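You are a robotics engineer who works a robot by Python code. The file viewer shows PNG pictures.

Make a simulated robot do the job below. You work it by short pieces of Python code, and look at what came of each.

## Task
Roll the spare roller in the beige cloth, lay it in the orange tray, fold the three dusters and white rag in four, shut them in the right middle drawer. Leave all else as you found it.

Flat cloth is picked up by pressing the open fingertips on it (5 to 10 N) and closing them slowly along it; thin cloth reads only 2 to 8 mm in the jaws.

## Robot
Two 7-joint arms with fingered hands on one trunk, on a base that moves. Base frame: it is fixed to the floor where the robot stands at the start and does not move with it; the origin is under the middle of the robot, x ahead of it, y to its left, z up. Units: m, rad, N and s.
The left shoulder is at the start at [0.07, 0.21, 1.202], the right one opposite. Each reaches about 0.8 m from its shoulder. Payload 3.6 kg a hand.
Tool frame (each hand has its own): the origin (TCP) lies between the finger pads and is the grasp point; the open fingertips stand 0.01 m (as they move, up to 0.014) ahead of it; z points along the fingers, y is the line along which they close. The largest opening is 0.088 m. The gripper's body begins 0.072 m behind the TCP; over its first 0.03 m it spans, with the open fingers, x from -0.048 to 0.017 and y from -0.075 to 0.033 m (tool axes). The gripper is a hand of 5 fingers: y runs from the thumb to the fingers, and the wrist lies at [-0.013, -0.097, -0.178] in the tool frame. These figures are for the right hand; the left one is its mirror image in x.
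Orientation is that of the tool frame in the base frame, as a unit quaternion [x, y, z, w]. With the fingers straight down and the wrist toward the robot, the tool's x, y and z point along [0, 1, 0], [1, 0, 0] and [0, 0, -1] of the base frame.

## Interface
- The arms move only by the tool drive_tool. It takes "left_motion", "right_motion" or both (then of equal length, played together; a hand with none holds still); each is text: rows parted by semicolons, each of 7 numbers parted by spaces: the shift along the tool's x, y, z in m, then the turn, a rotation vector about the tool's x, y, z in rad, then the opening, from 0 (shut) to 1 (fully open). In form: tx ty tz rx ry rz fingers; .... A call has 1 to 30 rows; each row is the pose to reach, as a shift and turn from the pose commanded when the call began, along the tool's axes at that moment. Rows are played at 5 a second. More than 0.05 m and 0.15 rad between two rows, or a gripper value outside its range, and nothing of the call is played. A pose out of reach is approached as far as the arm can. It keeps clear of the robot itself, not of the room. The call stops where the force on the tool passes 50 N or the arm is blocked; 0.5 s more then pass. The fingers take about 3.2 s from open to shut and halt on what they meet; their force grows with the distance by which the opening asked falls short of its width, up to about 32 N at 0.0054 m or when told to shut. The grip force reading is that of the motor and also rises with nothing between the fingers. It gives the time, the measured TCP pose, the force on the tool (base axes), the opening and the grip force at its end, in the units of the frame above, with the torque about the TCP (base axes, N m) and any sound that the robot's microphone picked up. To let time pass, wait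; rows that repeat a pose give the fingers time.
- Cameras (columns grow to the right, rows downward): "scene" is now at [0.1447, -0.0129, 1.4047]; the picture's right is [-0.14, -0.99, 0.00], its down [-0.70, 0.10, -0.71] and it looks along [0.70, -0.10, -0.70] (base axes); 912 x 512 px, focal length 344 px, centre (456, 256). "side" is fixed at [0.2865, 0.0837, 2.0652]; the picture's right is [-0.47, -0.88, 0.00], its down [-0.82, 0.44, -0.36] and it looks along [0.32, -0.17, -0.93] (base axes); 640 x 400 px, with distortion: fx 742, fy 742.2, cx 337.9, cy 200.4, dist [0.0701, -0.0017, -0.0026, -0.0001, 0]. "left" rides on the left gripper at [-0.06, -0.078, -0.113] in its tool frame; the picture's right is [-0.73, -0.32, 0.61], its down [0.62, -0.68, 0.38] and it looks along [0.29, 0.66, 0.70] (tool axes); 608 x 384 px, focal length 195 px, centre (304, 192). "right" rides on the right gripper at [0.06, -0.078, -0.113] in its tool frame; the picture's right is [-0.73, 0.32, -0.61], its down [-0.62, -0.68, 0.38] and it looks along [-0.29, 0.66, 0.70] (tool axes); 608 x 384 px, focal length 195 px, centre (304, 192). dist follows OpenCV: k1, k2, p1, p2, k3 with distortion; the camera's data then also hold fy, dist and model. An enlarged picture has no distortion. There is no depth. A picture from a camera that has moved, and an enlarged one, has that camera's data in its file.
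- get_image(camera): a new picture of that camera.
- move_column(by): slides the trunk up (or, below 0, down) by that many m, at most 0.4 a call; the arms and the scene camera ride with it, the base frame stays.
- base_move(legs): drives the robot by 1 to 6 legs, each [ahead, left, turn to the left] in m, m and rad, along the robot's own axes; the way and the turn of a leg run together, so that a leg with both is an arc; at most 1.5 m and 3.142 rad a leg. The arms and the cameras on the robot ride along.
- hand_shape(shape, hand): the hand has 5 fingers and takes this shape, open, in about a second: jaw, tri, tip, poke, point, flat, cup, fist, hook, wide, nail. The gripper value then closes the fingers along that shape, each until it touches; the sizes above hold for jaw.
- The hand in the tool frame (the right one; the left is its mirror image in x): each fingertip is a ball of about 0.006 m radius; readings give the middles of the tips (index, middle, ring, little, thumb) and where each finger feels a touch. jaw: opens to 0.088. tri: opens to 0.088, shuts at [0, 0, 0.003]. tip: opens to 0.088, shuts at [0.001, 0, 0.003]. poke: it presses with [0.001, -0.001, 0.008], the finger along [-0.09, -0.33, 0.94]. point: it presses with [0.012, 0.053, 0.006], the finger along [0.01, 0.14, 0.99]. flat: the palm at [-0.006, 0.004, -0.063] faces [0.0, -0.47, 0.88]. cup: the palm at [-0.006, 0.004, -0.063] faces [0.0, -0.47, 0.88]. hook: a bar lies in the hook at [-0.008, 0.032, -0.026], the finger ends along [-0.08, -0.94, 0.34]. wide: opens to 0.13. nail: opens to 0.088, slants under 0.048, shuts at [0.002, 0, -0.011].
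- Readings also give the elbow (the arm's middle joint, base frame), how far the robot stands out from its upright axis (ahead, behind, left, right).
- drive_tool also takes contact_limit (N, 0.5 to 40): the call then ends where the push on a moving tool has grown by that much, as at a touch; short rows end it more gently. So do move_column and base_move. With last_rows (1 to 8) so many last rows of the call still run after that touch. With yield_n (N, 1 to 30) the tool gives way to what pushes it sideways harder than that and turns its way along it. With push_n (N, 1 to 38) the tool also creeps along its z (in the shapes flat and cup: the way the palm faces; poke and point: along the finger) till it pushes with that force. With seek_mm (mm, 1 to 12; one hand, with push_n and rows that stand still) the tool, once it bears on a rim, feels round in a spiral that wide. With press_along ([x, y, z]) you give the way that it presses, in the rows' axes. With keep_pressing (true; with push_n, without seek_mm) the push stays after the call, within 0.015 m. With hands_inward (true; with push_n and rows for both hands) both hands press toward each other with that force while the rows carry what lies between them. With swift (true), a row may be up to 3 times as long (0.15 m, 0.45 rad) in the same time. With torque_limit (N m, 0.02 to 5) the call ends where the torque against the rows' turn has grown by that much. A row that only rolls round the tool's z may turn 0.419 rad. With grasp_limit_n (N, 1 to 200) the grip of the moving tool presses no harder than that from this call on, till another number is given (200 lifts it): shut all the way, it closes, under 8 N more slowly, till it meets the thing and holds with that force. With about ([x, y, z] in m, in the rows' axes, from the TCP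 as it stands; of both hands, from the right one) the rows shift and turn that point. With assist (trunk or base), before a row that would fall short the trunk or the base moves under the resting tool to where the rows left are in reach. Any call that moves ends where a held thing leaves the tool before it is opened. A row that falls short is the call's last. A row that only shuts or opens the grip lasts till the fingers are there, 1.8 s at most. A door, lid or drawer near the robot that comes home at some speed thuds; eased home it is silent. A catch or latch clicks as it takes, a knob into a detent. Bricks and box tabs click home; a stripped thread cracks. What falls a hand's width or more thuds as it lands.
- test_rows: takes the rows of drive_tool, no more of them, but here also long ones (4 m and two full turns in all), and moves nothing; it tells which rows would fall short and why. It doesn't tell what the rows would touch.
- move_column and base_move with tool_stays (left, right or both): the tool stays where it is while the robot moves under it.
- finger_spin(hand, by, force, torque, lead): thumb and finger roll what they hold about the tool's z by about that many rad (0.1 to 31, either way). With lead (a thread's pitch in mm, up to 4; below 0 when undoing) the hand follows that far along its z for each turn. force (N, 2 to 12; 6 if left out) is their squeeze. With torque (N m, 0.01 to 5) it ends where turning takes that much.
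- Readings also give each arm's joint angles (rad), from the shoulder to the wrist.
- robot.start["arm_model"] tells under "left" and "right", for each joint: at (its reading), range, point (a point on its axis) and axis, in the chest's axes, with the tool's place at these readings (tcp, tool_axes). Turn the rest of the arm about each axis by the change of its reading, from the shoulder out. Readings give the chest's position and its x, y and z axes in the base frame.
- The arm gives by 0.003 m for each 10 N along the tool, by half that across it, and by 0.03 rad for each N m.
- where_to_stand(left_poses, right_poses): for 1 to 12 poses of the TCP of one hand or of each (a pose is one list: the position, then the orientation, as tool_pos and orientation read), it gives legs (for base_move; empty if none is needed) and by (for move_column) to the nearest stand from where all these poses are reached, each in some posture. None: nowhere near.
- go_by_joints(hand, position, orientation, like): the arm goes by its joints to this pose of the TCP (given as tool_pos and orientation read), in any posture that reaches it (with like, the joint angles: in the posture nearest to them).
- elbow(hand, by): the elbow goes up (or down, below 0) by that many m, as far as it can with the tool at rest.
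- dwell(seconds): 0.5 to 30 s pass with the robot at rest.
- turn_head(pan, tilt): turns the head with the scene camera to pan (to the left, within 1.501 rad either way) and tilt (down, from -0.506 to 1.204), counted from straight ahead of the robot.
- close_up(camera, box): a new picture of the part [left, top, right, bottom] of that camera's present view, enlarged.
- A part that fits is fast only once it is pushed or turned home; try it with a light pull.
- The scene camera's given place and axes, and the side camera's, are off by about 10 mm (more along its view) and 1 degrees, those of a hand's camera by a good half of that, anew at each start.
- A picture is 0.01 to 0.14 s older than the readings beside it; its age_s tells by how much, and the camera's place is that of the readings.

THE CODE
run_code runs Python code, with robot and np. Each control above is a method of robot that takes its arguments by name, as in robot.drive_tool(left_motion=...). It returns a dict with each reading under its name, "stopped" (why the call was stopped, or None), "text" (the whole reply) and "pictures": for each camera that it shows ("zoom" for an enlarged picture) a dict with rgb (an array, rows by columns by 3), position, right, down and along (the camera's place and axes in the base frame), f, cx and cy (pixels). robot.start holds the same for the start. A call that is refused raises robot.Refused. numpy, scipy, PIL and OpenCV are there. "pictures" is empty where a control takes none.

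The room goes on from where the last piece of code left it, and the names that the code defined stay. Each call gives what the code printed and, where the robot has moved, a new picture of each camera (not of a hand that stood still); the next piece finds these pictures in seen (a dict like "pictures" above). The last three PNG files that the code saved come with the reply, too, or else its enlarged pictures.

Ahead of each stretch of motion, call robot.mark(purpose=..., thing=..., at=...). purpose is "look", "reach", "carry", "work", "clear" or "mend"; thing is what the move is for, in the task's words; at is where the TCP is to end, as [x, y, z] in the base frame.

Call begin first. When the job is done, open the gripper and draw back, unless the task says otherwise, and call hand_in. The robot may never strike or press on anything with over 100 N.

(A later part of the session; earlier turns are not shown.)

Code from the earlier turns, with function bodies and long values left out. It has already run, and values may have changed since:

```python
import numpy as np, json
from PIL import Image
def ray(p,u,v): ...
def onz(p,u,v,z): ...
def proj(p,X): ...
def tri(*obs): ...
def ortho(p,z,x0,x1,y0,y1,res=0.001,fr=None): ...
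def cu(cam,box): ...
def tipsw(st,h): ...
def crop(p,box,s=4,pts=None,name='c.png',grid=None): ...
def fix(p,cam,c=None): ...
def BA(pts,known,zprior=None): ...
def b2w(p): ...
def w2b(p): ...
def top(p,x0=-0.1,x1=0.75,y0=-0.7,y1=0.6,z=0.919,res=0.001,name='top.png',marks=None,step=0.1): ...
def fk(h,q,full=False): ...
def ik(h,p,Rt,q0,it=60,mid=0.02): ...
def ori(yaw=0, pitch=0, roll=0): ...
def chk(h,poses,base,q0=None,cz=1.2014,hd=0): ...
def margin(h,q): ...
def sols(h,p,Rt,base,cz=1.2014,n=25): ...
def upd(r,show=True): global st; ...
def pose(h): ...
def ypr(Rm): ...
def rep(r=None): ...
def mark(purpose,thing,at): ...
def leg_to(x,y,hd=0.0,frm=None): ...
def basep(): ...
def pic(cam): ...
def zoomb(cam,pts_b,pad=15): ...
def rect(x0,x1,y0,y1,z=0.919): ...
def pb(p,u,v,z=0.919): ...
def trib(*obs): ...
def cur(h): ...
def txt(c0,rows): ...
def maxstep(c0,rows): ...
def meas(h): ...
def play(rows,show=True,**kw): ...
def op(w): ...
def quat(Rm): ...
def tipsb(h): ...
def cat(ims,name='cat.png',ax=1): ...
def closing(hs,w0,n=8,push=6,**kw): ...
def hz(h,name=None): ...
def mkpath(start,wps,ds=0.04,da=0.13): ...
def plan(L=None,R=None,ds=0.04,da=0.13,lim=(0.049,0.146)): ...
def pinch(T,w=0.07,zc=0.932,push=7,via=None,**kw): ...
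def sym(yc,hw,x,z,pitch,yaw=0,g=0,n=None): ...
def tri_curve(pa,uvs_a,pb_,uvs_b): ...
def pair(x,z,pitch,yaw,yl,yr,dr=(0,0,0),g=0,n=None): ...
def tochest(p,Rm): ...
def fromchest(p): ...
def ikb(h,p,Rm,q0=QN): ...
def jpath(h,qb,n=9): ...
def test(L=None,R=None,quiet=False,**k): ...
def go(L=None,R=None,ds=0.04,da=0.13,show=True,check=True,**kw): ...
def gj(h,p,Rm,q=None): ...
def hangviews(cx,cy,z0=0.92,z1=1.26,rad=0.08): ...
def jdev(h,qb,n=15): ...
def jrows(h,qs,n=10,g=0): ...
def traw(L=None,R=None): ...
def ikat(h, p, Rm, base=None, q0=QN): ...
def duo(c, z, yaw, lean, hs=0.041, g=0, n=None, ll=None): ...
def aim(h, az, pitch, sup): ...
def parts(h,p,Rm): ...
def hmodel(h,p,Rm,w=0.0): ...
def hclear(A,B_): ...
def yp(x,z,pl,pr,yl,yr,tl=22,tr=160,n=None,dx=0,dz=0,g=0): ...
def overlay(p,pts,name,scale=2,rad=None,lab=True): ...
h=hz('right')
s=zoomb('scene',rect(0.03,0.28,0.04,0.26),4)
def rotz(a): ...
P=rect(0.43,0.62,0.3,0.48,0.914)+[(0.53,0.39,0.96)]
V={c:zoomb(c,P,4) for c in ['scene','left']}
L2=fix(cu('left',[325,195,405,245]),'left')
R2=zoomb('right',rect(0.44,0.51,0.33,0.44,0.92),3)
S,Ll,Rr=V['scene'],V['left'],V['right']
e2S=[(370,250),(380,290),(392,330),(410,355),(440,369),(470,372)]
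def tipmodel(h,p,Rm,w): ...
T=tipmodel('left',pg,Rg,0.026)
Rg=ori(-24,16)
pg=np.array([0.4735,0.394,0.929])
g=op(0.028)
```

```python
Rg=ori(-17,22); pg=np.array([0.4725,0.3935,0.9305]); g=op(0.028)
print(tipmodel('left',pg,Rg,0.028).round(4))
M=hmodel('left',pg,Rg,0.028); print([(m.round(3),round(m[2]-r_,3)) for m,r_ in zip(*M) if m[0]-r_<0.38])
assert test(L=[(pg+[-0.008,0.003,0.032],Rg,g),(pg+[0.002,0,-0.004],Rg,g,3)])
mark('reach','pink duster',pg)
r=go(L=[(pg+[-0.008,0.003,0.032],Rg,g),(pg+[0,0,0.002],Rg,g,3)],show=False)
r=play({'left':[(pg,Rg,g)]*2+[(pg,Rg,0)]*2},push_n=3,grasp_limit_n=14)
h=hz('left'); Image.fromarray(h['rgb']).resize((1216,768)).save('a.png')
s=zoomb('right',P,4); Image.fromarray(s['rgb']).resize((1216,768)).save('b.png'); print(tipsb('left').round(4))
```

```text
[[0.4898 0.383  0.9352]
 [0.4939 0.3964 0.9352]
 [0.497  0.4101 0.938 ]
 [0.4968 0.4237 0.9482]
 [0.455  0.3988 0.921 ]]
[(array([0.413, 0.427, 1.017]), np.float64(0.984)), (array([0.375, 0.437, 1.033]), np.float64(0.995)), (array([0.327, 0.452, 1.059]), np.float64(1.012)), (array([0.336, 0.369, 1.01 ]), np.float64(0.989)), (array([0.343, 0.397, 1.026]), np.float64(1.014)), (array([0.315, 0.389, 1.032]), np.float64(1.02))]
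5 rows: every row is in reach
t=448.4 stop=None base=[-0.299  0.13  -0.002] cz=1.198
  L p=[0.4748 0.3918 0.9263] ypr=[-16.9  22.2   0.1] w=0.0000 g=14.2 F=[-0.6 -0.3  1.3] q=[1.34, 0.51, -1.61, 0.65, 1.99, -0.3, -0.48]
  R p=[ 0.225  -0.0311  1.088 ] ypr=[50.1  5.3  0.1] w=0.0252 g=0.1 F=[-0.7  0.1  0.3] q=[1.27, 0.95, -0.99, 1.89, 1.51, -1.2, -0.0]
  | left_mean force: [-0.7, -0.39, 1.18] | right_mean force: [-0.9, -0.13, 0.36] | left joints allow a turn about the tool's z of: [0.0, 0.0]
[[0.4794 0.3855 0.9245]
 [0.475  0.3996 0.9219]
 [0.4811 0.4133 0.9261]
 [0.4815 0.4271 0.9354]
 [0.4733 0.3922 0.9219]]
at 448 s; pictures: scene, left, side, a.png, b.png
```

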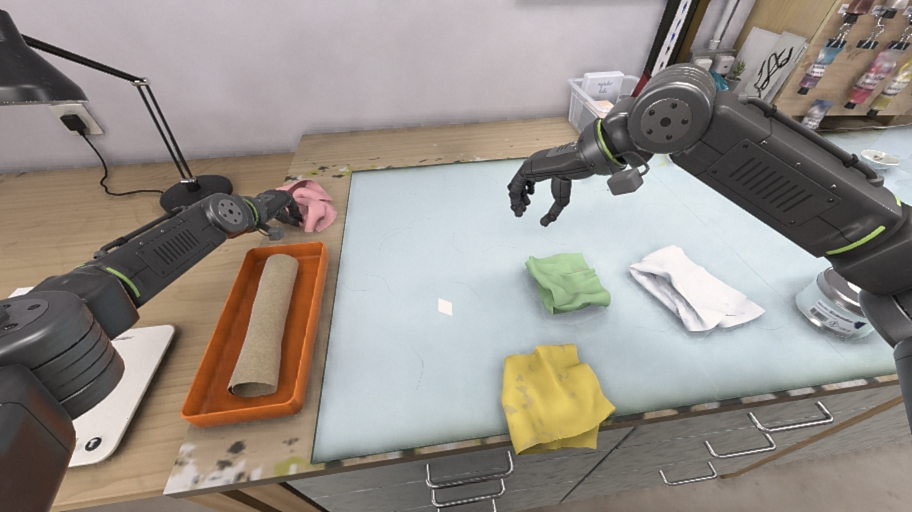

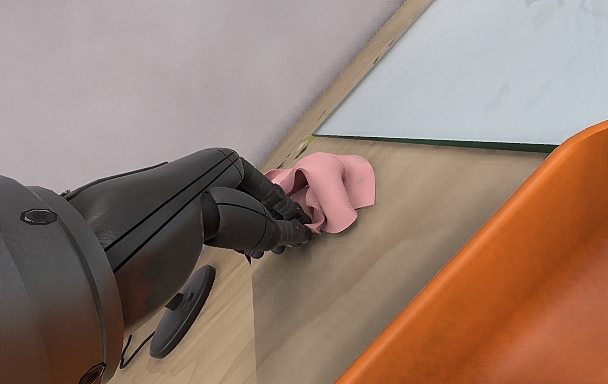

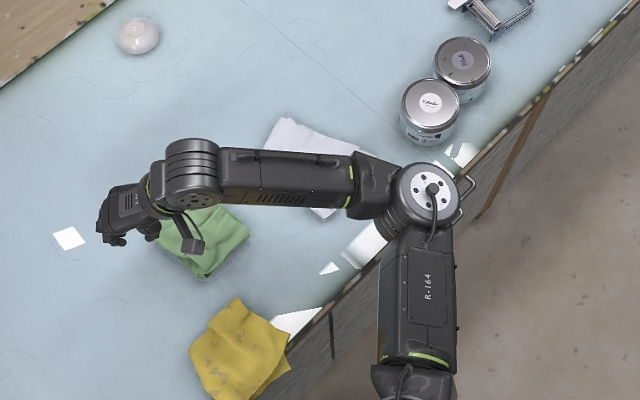

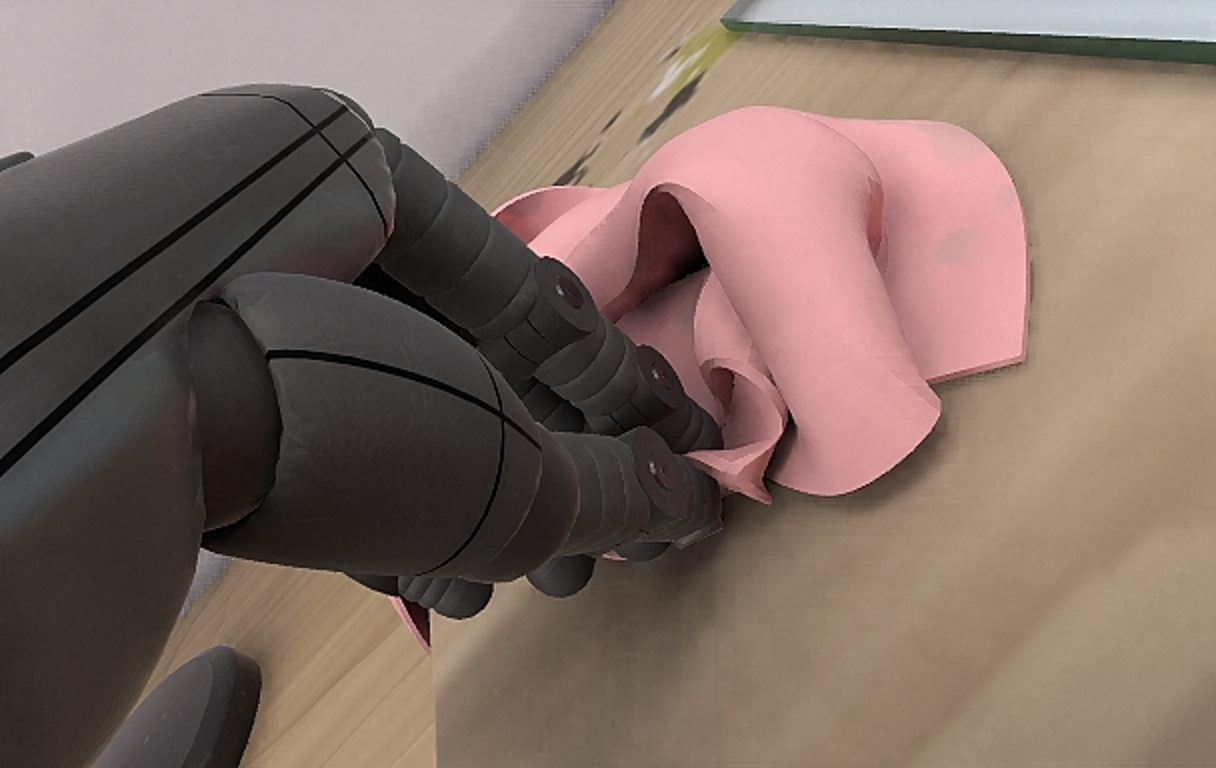

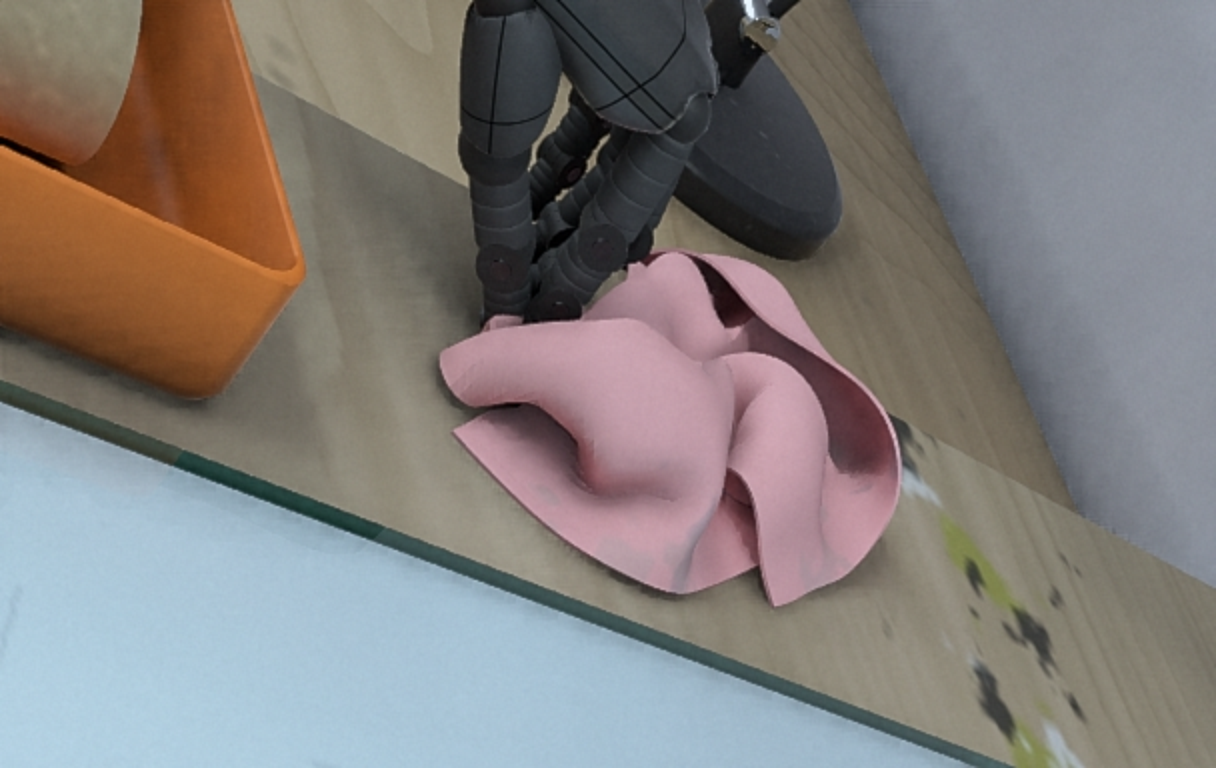

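```python
W=[(np.array([0.468,0.385,0.985]),ori(-17,22),0,2),(np.array([0.445,0.28,1.06]),ori(-22,22),0),(np.array([0.37,0.19,1.10]),ori(-22,25),0),(np.array([0.30,0.175,1.11]),ori(-20,28),0)]
mark('carry','pink duster',W[-1][0])
r=go(L=W)
V=hangviews(0.35,0.19,z1=1.13,rad=0.11)
```

```text
t=452.1 stop=None base=[-0.299  0.129 -0.002] cz=1.198
  L p=[0.3002 0.176  1.11  ] ypr=[-20.2  27.7  -0. ] w=0.0000 g=14.2 F=[-0.1 -0.3 -0.6] q=[1.94, 0.65, -1.94, 1.94, 0.62, -0.83, 1.48]
  R p=[ 0.2253 -0.0313  1.0877] ypr=[50.1  5.5  0.2] w=0.0252 g=0.0 F=[-0.7  0.   0.5] q=[1.28, 0.95, -1.0, 1.88, 1.51, -1.19, -0.0]
  | left joints allow a turn about the tool's z of: [0.698, -2.443]
at 452 s; pictures: scene, left, side, a.png, b.png, c.png
```

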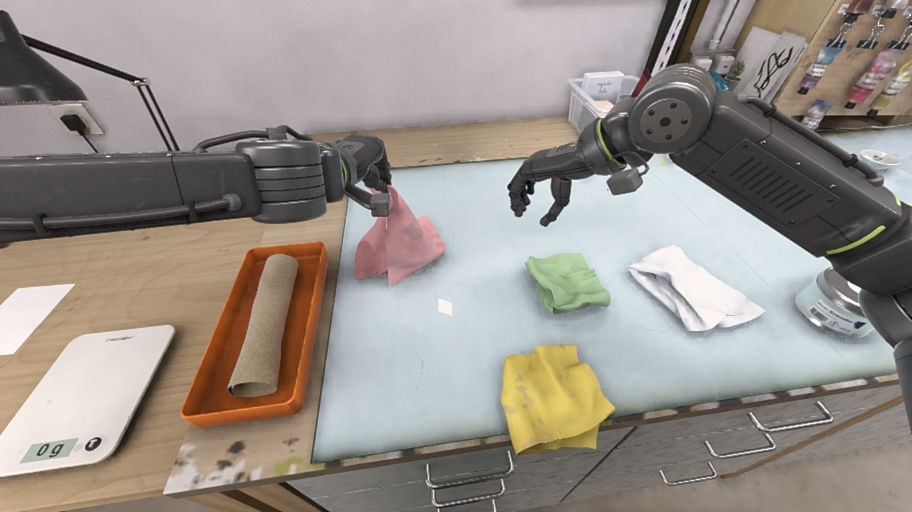

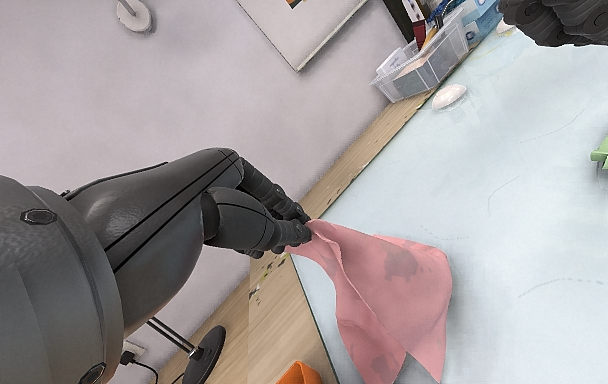

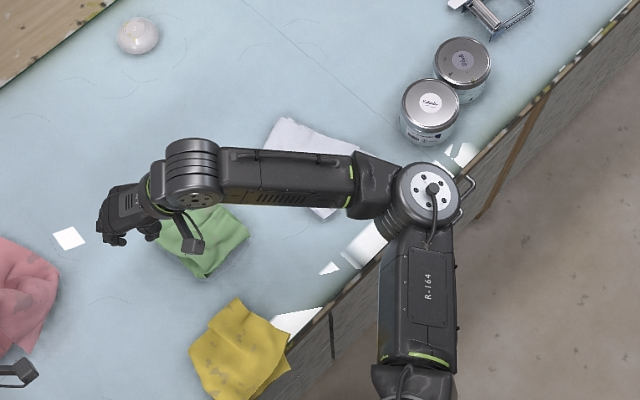

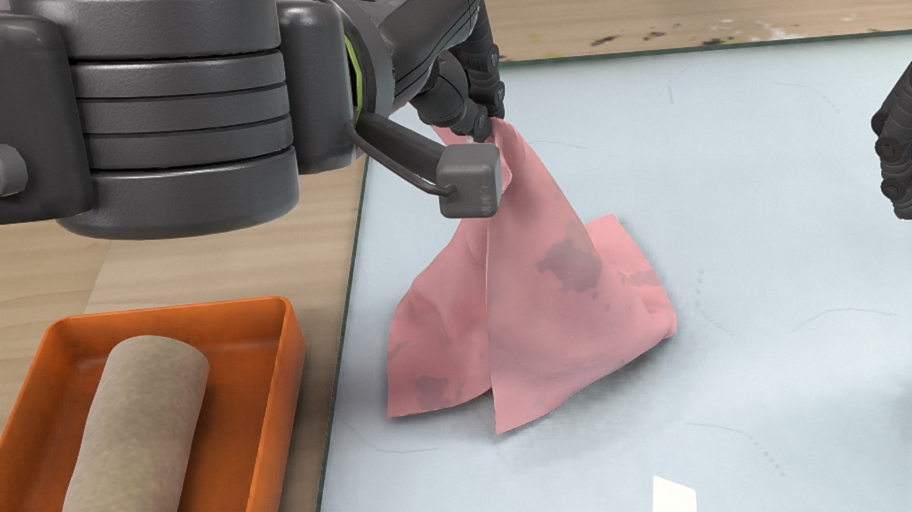

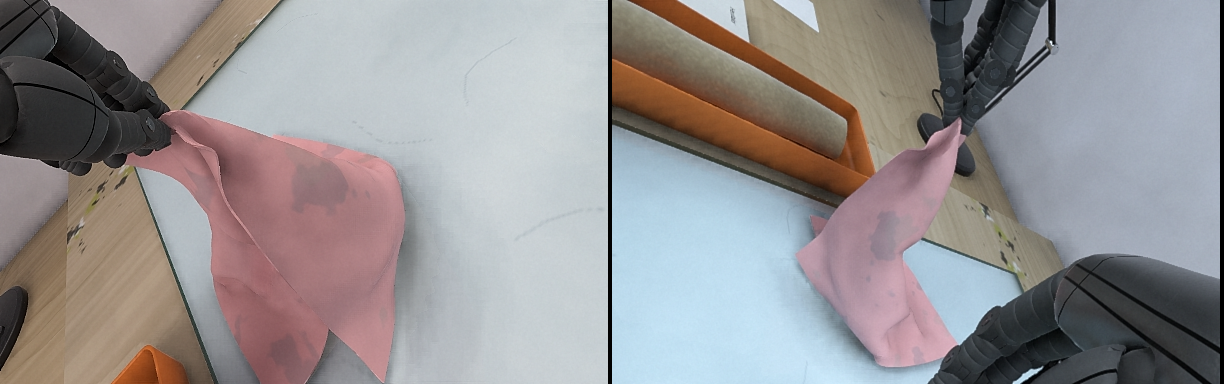

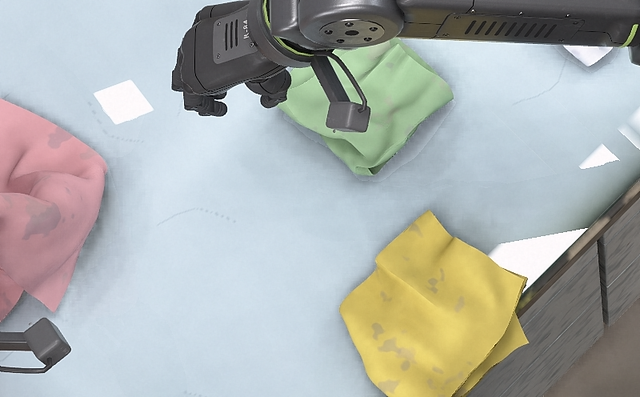

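```python
Q=rect(0.22,0.45,0.08,0.29,0.92)+[(0.3,0.176,1.12)]
S=zoomb('scene',Q,4); Ll=fix(cu('left',[270,200,470,384]),'left'); Rr=zoomb('right',Q,4); Sd=fix(cu('side',[0,220,110,400]),'side')
Image.fromarray(S['rgb']).save('a.png'); cat([Ll,Rr],'b.png'); Image.fromarray(Sd['rgb']).save('c.png')
S0,L0,R0_=V['scene'],V['left'],V['right']
print('A',trib((S0,497,433),(L0,386,383),(R0_,797-612,253)), trib((S0,497,433),(V['side'],56,311)))
print('C',trib((S0,388,416),(R0_,812-612,216)))
print('B',trib((S0,613,214),(R0_,957-612,348)), 'bend',trib((S0,676,330),(R0_,880-612,365),(V['side'],107,167)))
print(tri_curve(S0,[(488,230),(486,280),(488,330),(492,385)],L0,[(218,172),(226,200),(250,235),(290,288),(329,329),(386,383)]).round(3))
print(tri_curve(S0,[(530,418),(570,392),(620,364)],L0,[(386,383),(393,340),(397,280),(403,230),(403,190)]).round(3))
```

```text
A (array([0.2665, 0.1935, 0.9272]), [0.0011, 0.0007, 0.0016]) (array([0.2682, 0.1931, 0.9235]), [0.001, 0.001])
C (array([0.2945, 0.2571, 0.9203]), [0.0008, 0.0008])
B (array([0.4501, 0.1136, 0.9267]), [0.0013, 0.0013]) bend (array([0.3353, 0.0847, 0.9242]), [0.0004, 0.0007, 0.0007])
[[ 0.469  0.201  0.91   0.   ]
 [-0.879  0.032  2.03   0.   ]
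 [ 0.261  0.186  1.011  0.   ]
 [ 0.269  0.191  0.963  0.   ]]
[[0.276 0.175 0.925 0.   ]
 [0.287 0.151 0.93  0.   ]
 [0.302 0.121 0.934 0.   ]]
at 452 s; pictures: a.png, b.png, c.png
```

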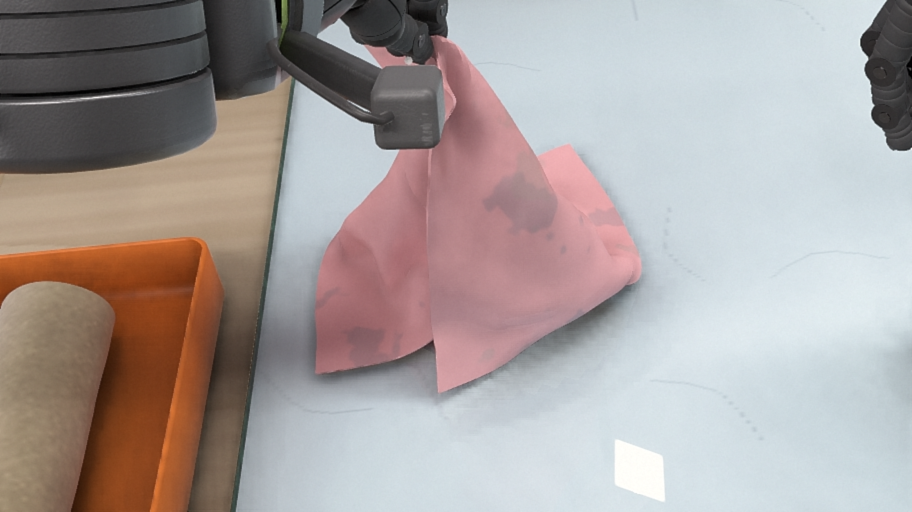

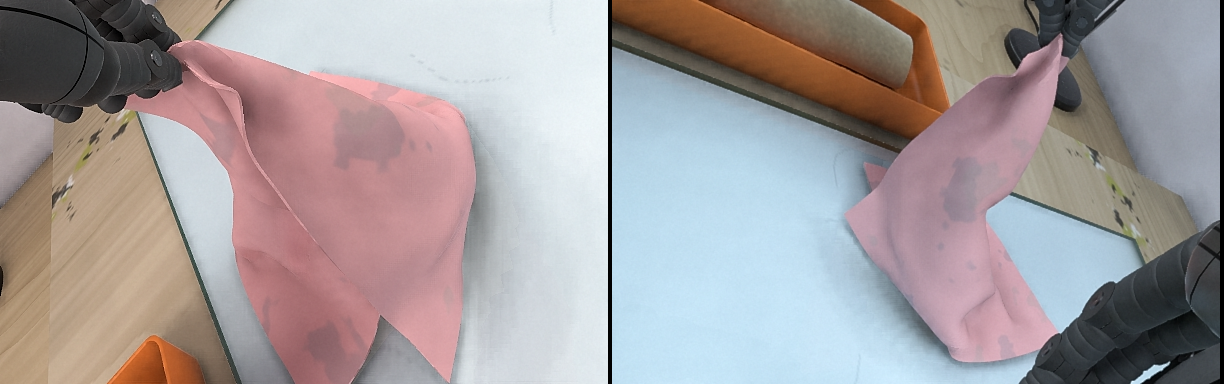

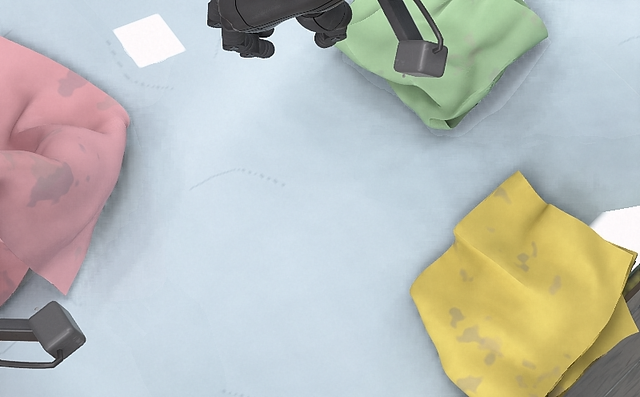

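```python
Lw=[(np.array([0.295,0.165,1.14]),ori(-12,28,6),0),(np.array([0.285,0.15,1.162]),ori(-3,28,12),0)]
Rw=[(np.array([0.185,0.05,1.05]),ori(47,2,-28),op(0.028)),(np.array([0.185,0.15,1.0]),ori(45,0,-56),op(0.028))]
print(test(Lw,Rw)); rows=plan(Lw,Rw); print(min(hclear(hmodel('left',a[0],a[1]),hmodel('right',b[0],b[1],0.028)) for a,b in zip(rows['left'],rows['right'])))
mark('reach','pink duster',Rw[-1][0])
r=go(Lw,Rw)
Q=rect(0.2,0.42,0.05,0.26,0.92)+[(0.285,0.15,1.17)]
S=zoomb('scene',Q,4); Ll=fix(cu('left',[260,190,470,384]),'left'); Rr=zoomb('right',rect(0.23,0.33,0.08,0.25,0.92)+rect(0.23,0.33,0.1,0.2,1.05),4); Sd=fix(cu('side',[0,220,160,400]),'side')
Image.fromarray(S['rgb']).save('a.png'); cat([Ll,Rr],'b.png'); Image.fromarray(Sd['rgb']).save('c.png')
```

```text
8 rows: every row is in reach
True
0.02585221349362262
t=454.5 stop=None base=[-0.299  0.13  -0.002] cz=1.198
  L p=[0.2848 0.1515 1.1616] ypr=[-2.9 27.9 12. ] w=0.0000 g=13.7 F=[ 0.6  0.1 -0.4] q=[2.16, 0.29, -1.99, 1.85, 0.88, -1.36, 1.64]
  R p=[0.1852 0.1507 0.9995] ypr=[ 45.   -0.1 -55.9] w=0.0283 g=0.1 F=[-0.1 -1.9  1.5] q=[2.08, -0.14, -2.27, 2.01, 0.8, -1.41, 1.28]
  | left joints allow a turn about the tool's z of: [2.443, -0.349] | right joints allow a turn about the tool's z of: [0.175, -0.524]
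at 455 s; pictures: scene, right, left, side, a.png, b.png, c.png
```

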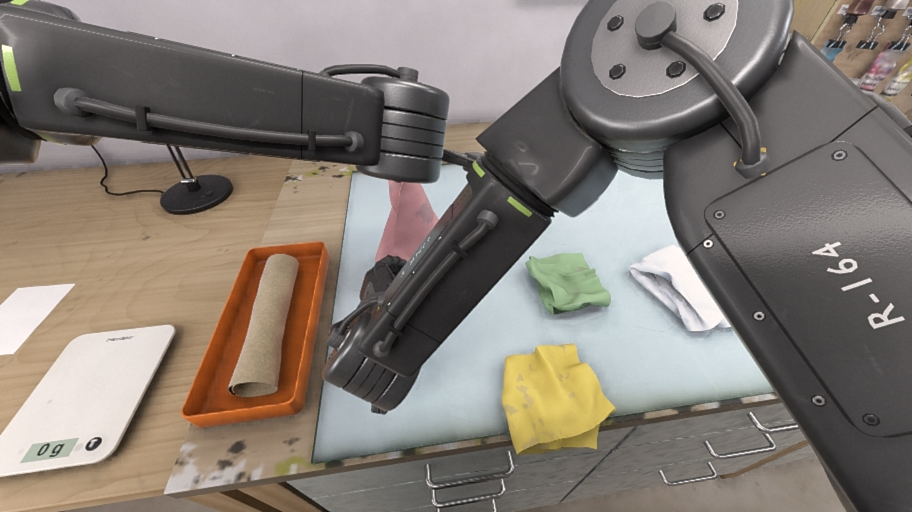

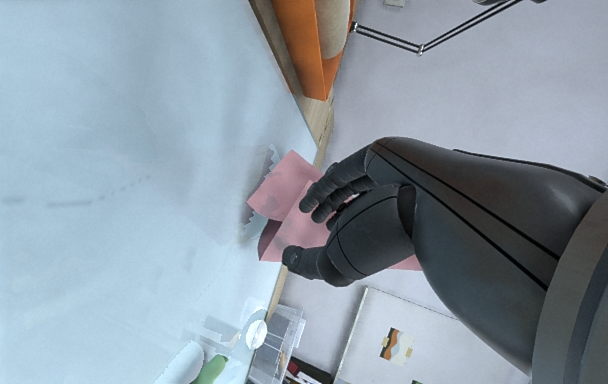

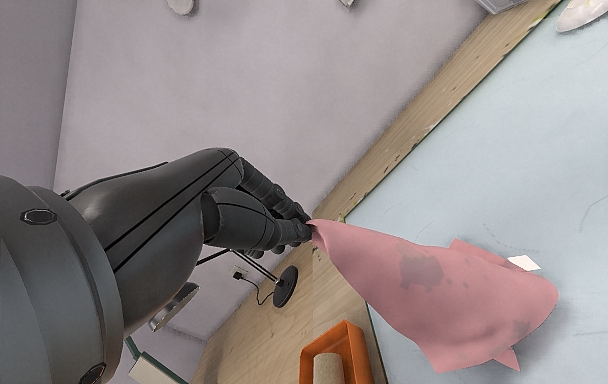

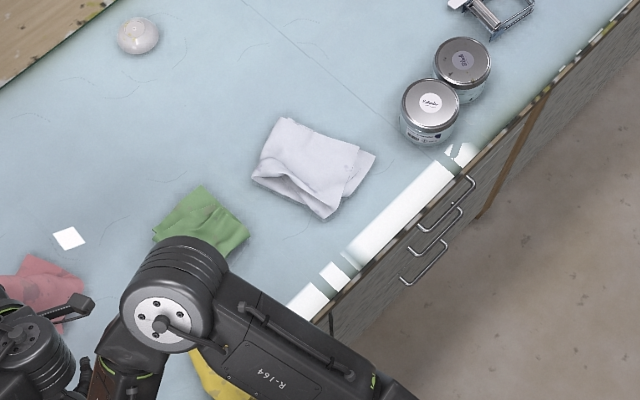

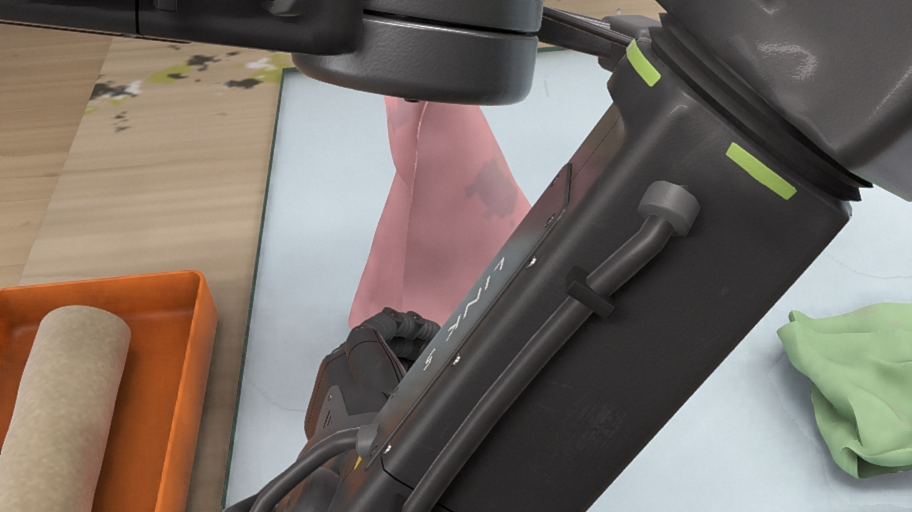

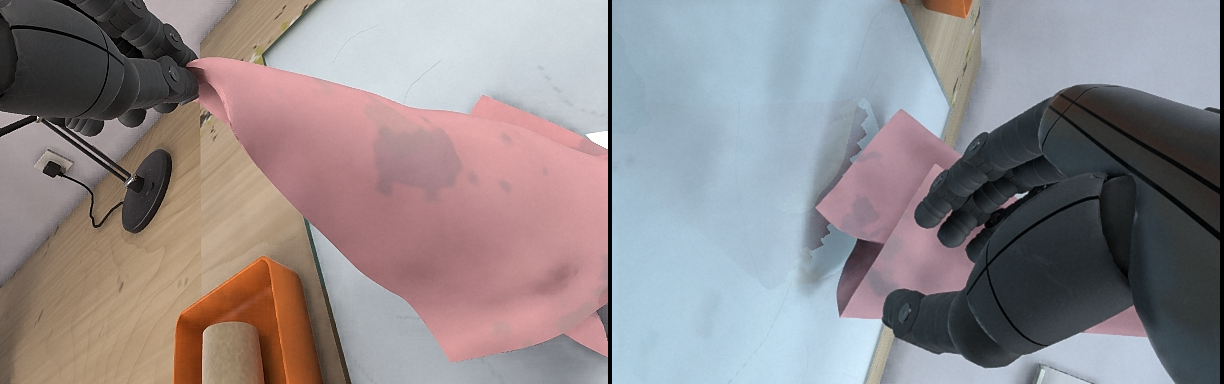

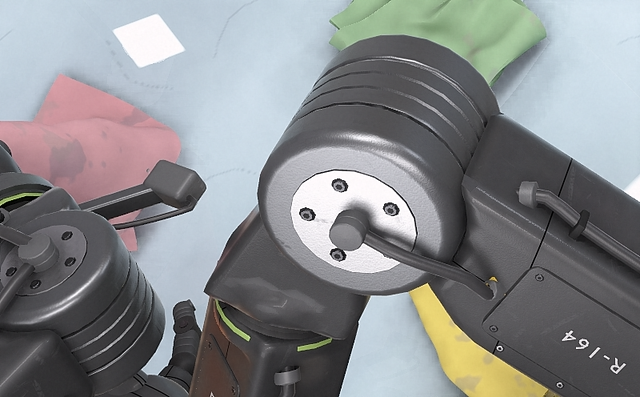

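```python
Ll=fix(cu('left',[380,240,580,384]),'left'); Rr=fix(cu('right',[240,140,340,270]),'right')
Image.fromarray(Ll['rgb']).resize((Ll['rgb'].shape[1]*2,Ll['rgb'].shape[0]*2)).save('a.png'); Image.fromarray(Rr['rgb']).resize((Rr['rgb'].shape[1]*2,Rr['rgb'].shape[0]*2)).save('b.png')
print(Ll['rgb'].shape,Rr['rgb'].shape, w2b(Ll['position']),w2b(Rr['position']))
```

```text
(384, 608, 3) (384, 608, 3) [0.1668 0.0725 1.2094] [0.0503 0.1853 1.0126]
at 455 s; pictures: a.png, b.png
```

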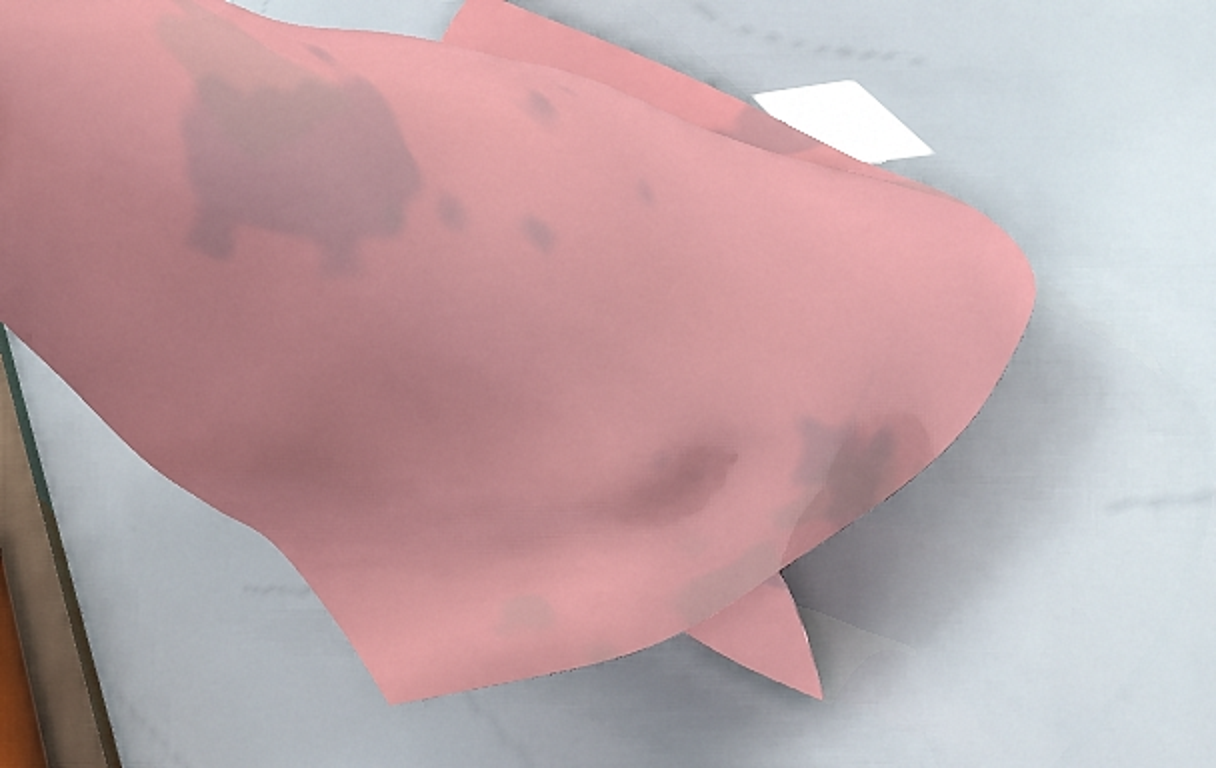

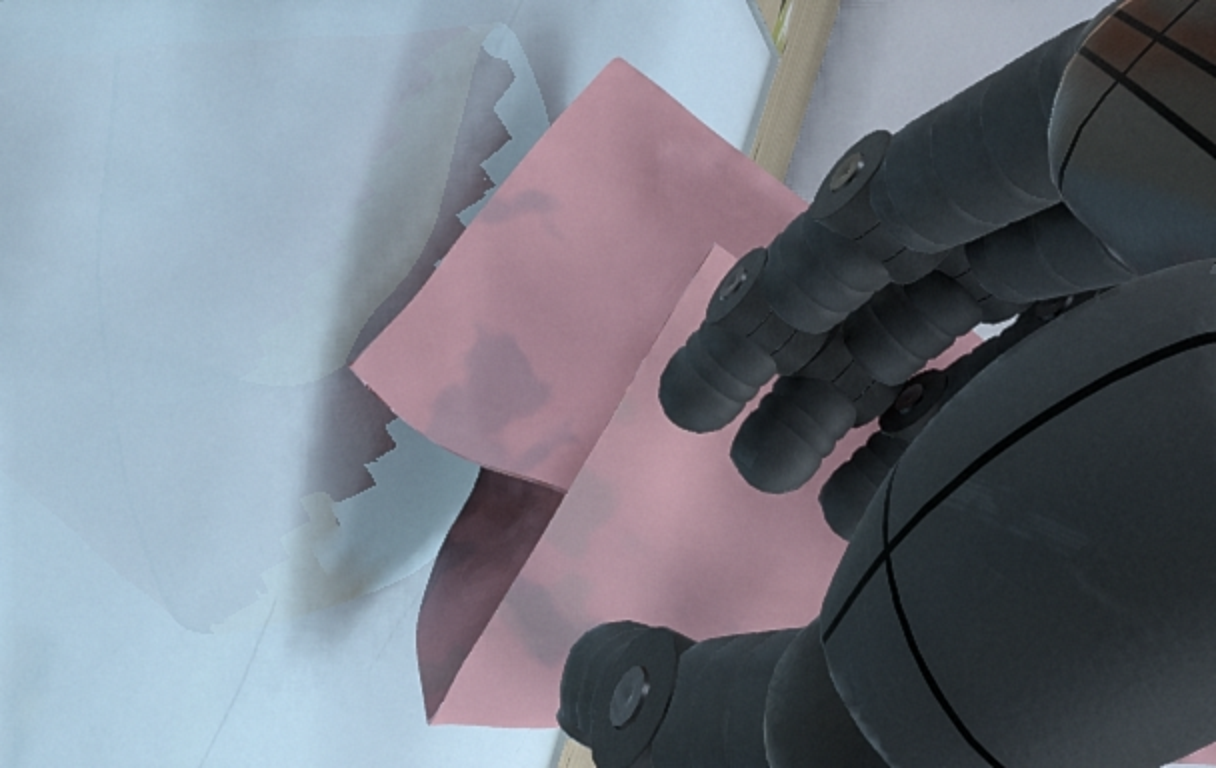

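```python
print('A',trib((Ll,392/2,703/2),(Rr,714/2,243/2)))
print('C',trib((Ll,822/2,698/2),(Rr,350/2,368/2)))
eR=np.array([(714,243),(680,305),(640,368),(600,435),(563,495),(500,600),(428,724)])/2
print(tri_curve(Ll,np.array([(450,694),(520,681),(600,661),(690,630),(780,572),(900,490),(1000,370)])/2,Rr,eR).round(4))
print('side edge',tri_curve(Ll,np.array([(360,650),(320,590),(270,538),(180,485),(80,400)])/2,S,[(401,330),(403,290),(406,240),(413,185),(420,110)]).round(4))
print('Cwing',tri_curve(Rr,np.array([(620,58),(700,118),(790,188)])/2,S,[(352,340),(350,322),(362,280),(380,225),(397,175),(390,140)]).round(4))
```

```text
A (array([0.2548, 0.1843, 0.9813]), [0.0004, 0.0004])
C (array([0.258 , 0.141 , 0.9207]), [0.0001, 0.0001])
[[0.2536 0.1747 0.9797 0.0001]
 [0.2529 0.1641 0.977  0.    ]
 [0.2527 0.1522 0.974  0.0001]
 [0.2534 0.139  0.9706 0.    ]
 [0.2571 0.1241 0.9662 0.0001]
 [0.2624 0.1041 0.9606 0.0001]
 [0.2727 0.0824 0.9539 0.    ]]
side edge [[0.2561 0.1778 0.9961 0.    ]
 [0.2619 0.1762 1.0035 0.    ]
 [0.2644 0.1738 1.0172 0.    ]
 [0.2609 0.169  1.046  0.    ]
 [0.2602 0.1628 1.0744 0.    ]]
Cwing [[0.3107 0.2178 0.9392 0.0007]
 [0.3166 0.2112 0.9601 0.    ]
 [0.3106 0.2013 0.9857 0.0001]]
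at 455 s; pictures: none, as the robot has not moved
```

```python
Rg=ori(43,0,-60); g=op(0.028)
W=[(np.array([0.222,0.184,0.995]),Rg,g,2),(np.array([0.254,0.189,0.993]),Rg,g,2),(np.array([0.2575,0.166,0.993]),Rg,g,2)]
assert test(R=W)
print([hclear(hmodel('left',*pose('left')),hmodel('right',w_[0],w_[1],0.028)).round(3) for w_ in W])
mark('reach','pink duster',W[-1][0])
r=go(R=W)
Ll=fix(cu('left',[380,240,580,384]),'left'); Rr=hz('right')
Image.fromarray(Ll['rgb']).resize((1216,768)).save('a.png'); Image.fromarray(Rr['rgb']).resize((1216,768)).save('b.png')
```

```text
6 rows: right hand would fall short: row 2, 3, 4 (row 2: the arm would meet the other arm; short by 0.011 m and 0.017 rad; the last pose is in reach with the trunk moved by 0.05 m; with assist the robot looks for a place from which the rows are in reach)
Traceback (most recent call last):
  File "code228", line 3, in <module>
    assert test(R=W)
           ~~~~^^^^^
AssertionError
at 455 s; pictures: scene, side
```

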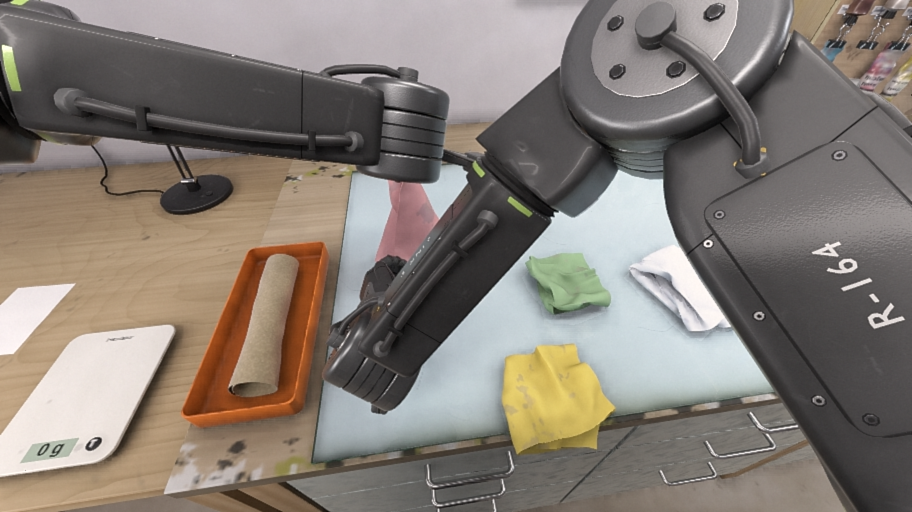

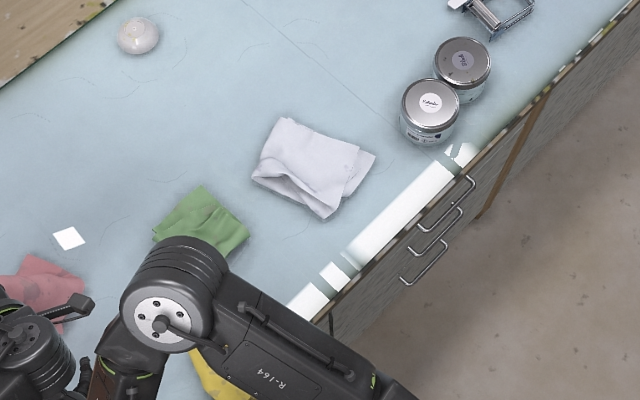

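```python
for Rg_ in [(45,0,-58),(48,0,-58),(52,0,-58),(48,0,-66),(48,6,-58),(48,-6,-58),(52,0,-66),(45,10,-62),(55,0,-55)]:
    Rg=ori(*Rg_)
    W=[(np.array([0.222,0.178,0.995]),Rg,g,2),(np.array([0.252,0.186,0.993]),Rg,g,2),(np.array([0.2575,0.166,0.993]),Rg,g,2)]
    print(Rg_,test(R=W,quiet=True))
```

```text
(45, 0, -58) True
(48, 0, -58) True
(52, 0, -58) True
(48, 0, -66) True
(48, 6, -58) True
(48, -6, -58) True
(52, 0, -66) True
6 rows: right hand would fall short: row 3, 4, 5, 6 (row 3: the arm would meet the robot's body; short by 0.012 m and 0.0 rad; another posture of the arm reaches the last pose; with assist the robot looks for a place from which the rows are in reach)
(45, 10, -62) False
(55, 0, -55) True
at 455 s; pictures: scene, side
```

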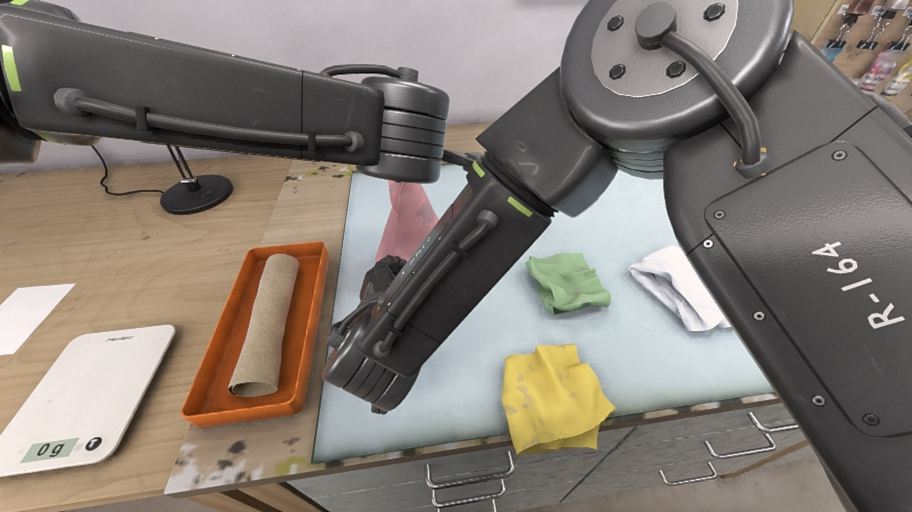

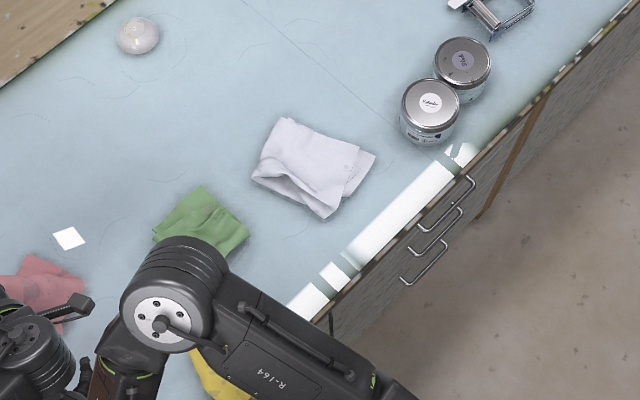

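```python
Rg=ori(46,0,-60)
W=[(np.array([0.222,0.180,0.995]),Rg,g,2),(np.array([0.253,0.187,0.993]),Rg,g,2),(np.array([0.2575,0.166,0.993]),Rg,g,2)]
mark('reach','pink duster',W[-1][0])
r=go(R=W)
Ll=fix(cu('left',[380,240,580,384]),'left'); Rr=hz('right')
Image.fromarray(Ll['rgb']).resize((1216,768)).save('a.png'); Image.fromarray(Rr['rgb']).resize((1216,768)).save('b.png')
```

```text
t=457.8 stop=None base=[-0.299  0.13  -0.002] cz=1.197
  L p=[0.285  0.1511 1.1618] ypr=[-2.9 27.9 12. ] w=0.0000 g=14.1 F=[ 0.5 -0.8 -0.3] q=[2.16, 0.29, -1.99, 1.84, 0.89, -1.36, 1.64]
  R p=[0.2569 0.1647 0.9932] ypr=[ 46.    0.1 -60.1] w=0.0283 g=0.1 F=[ 0.5 -1.5  1.5] q=[1.86, -0.06, -2.19, 1.74, 0.62, -1.41, 0.98]
  | right joints allow a turn about the tool's z of: [0.175, -0.175]
at 458 s; pictures: scene, right, side, a.png, b.png
```

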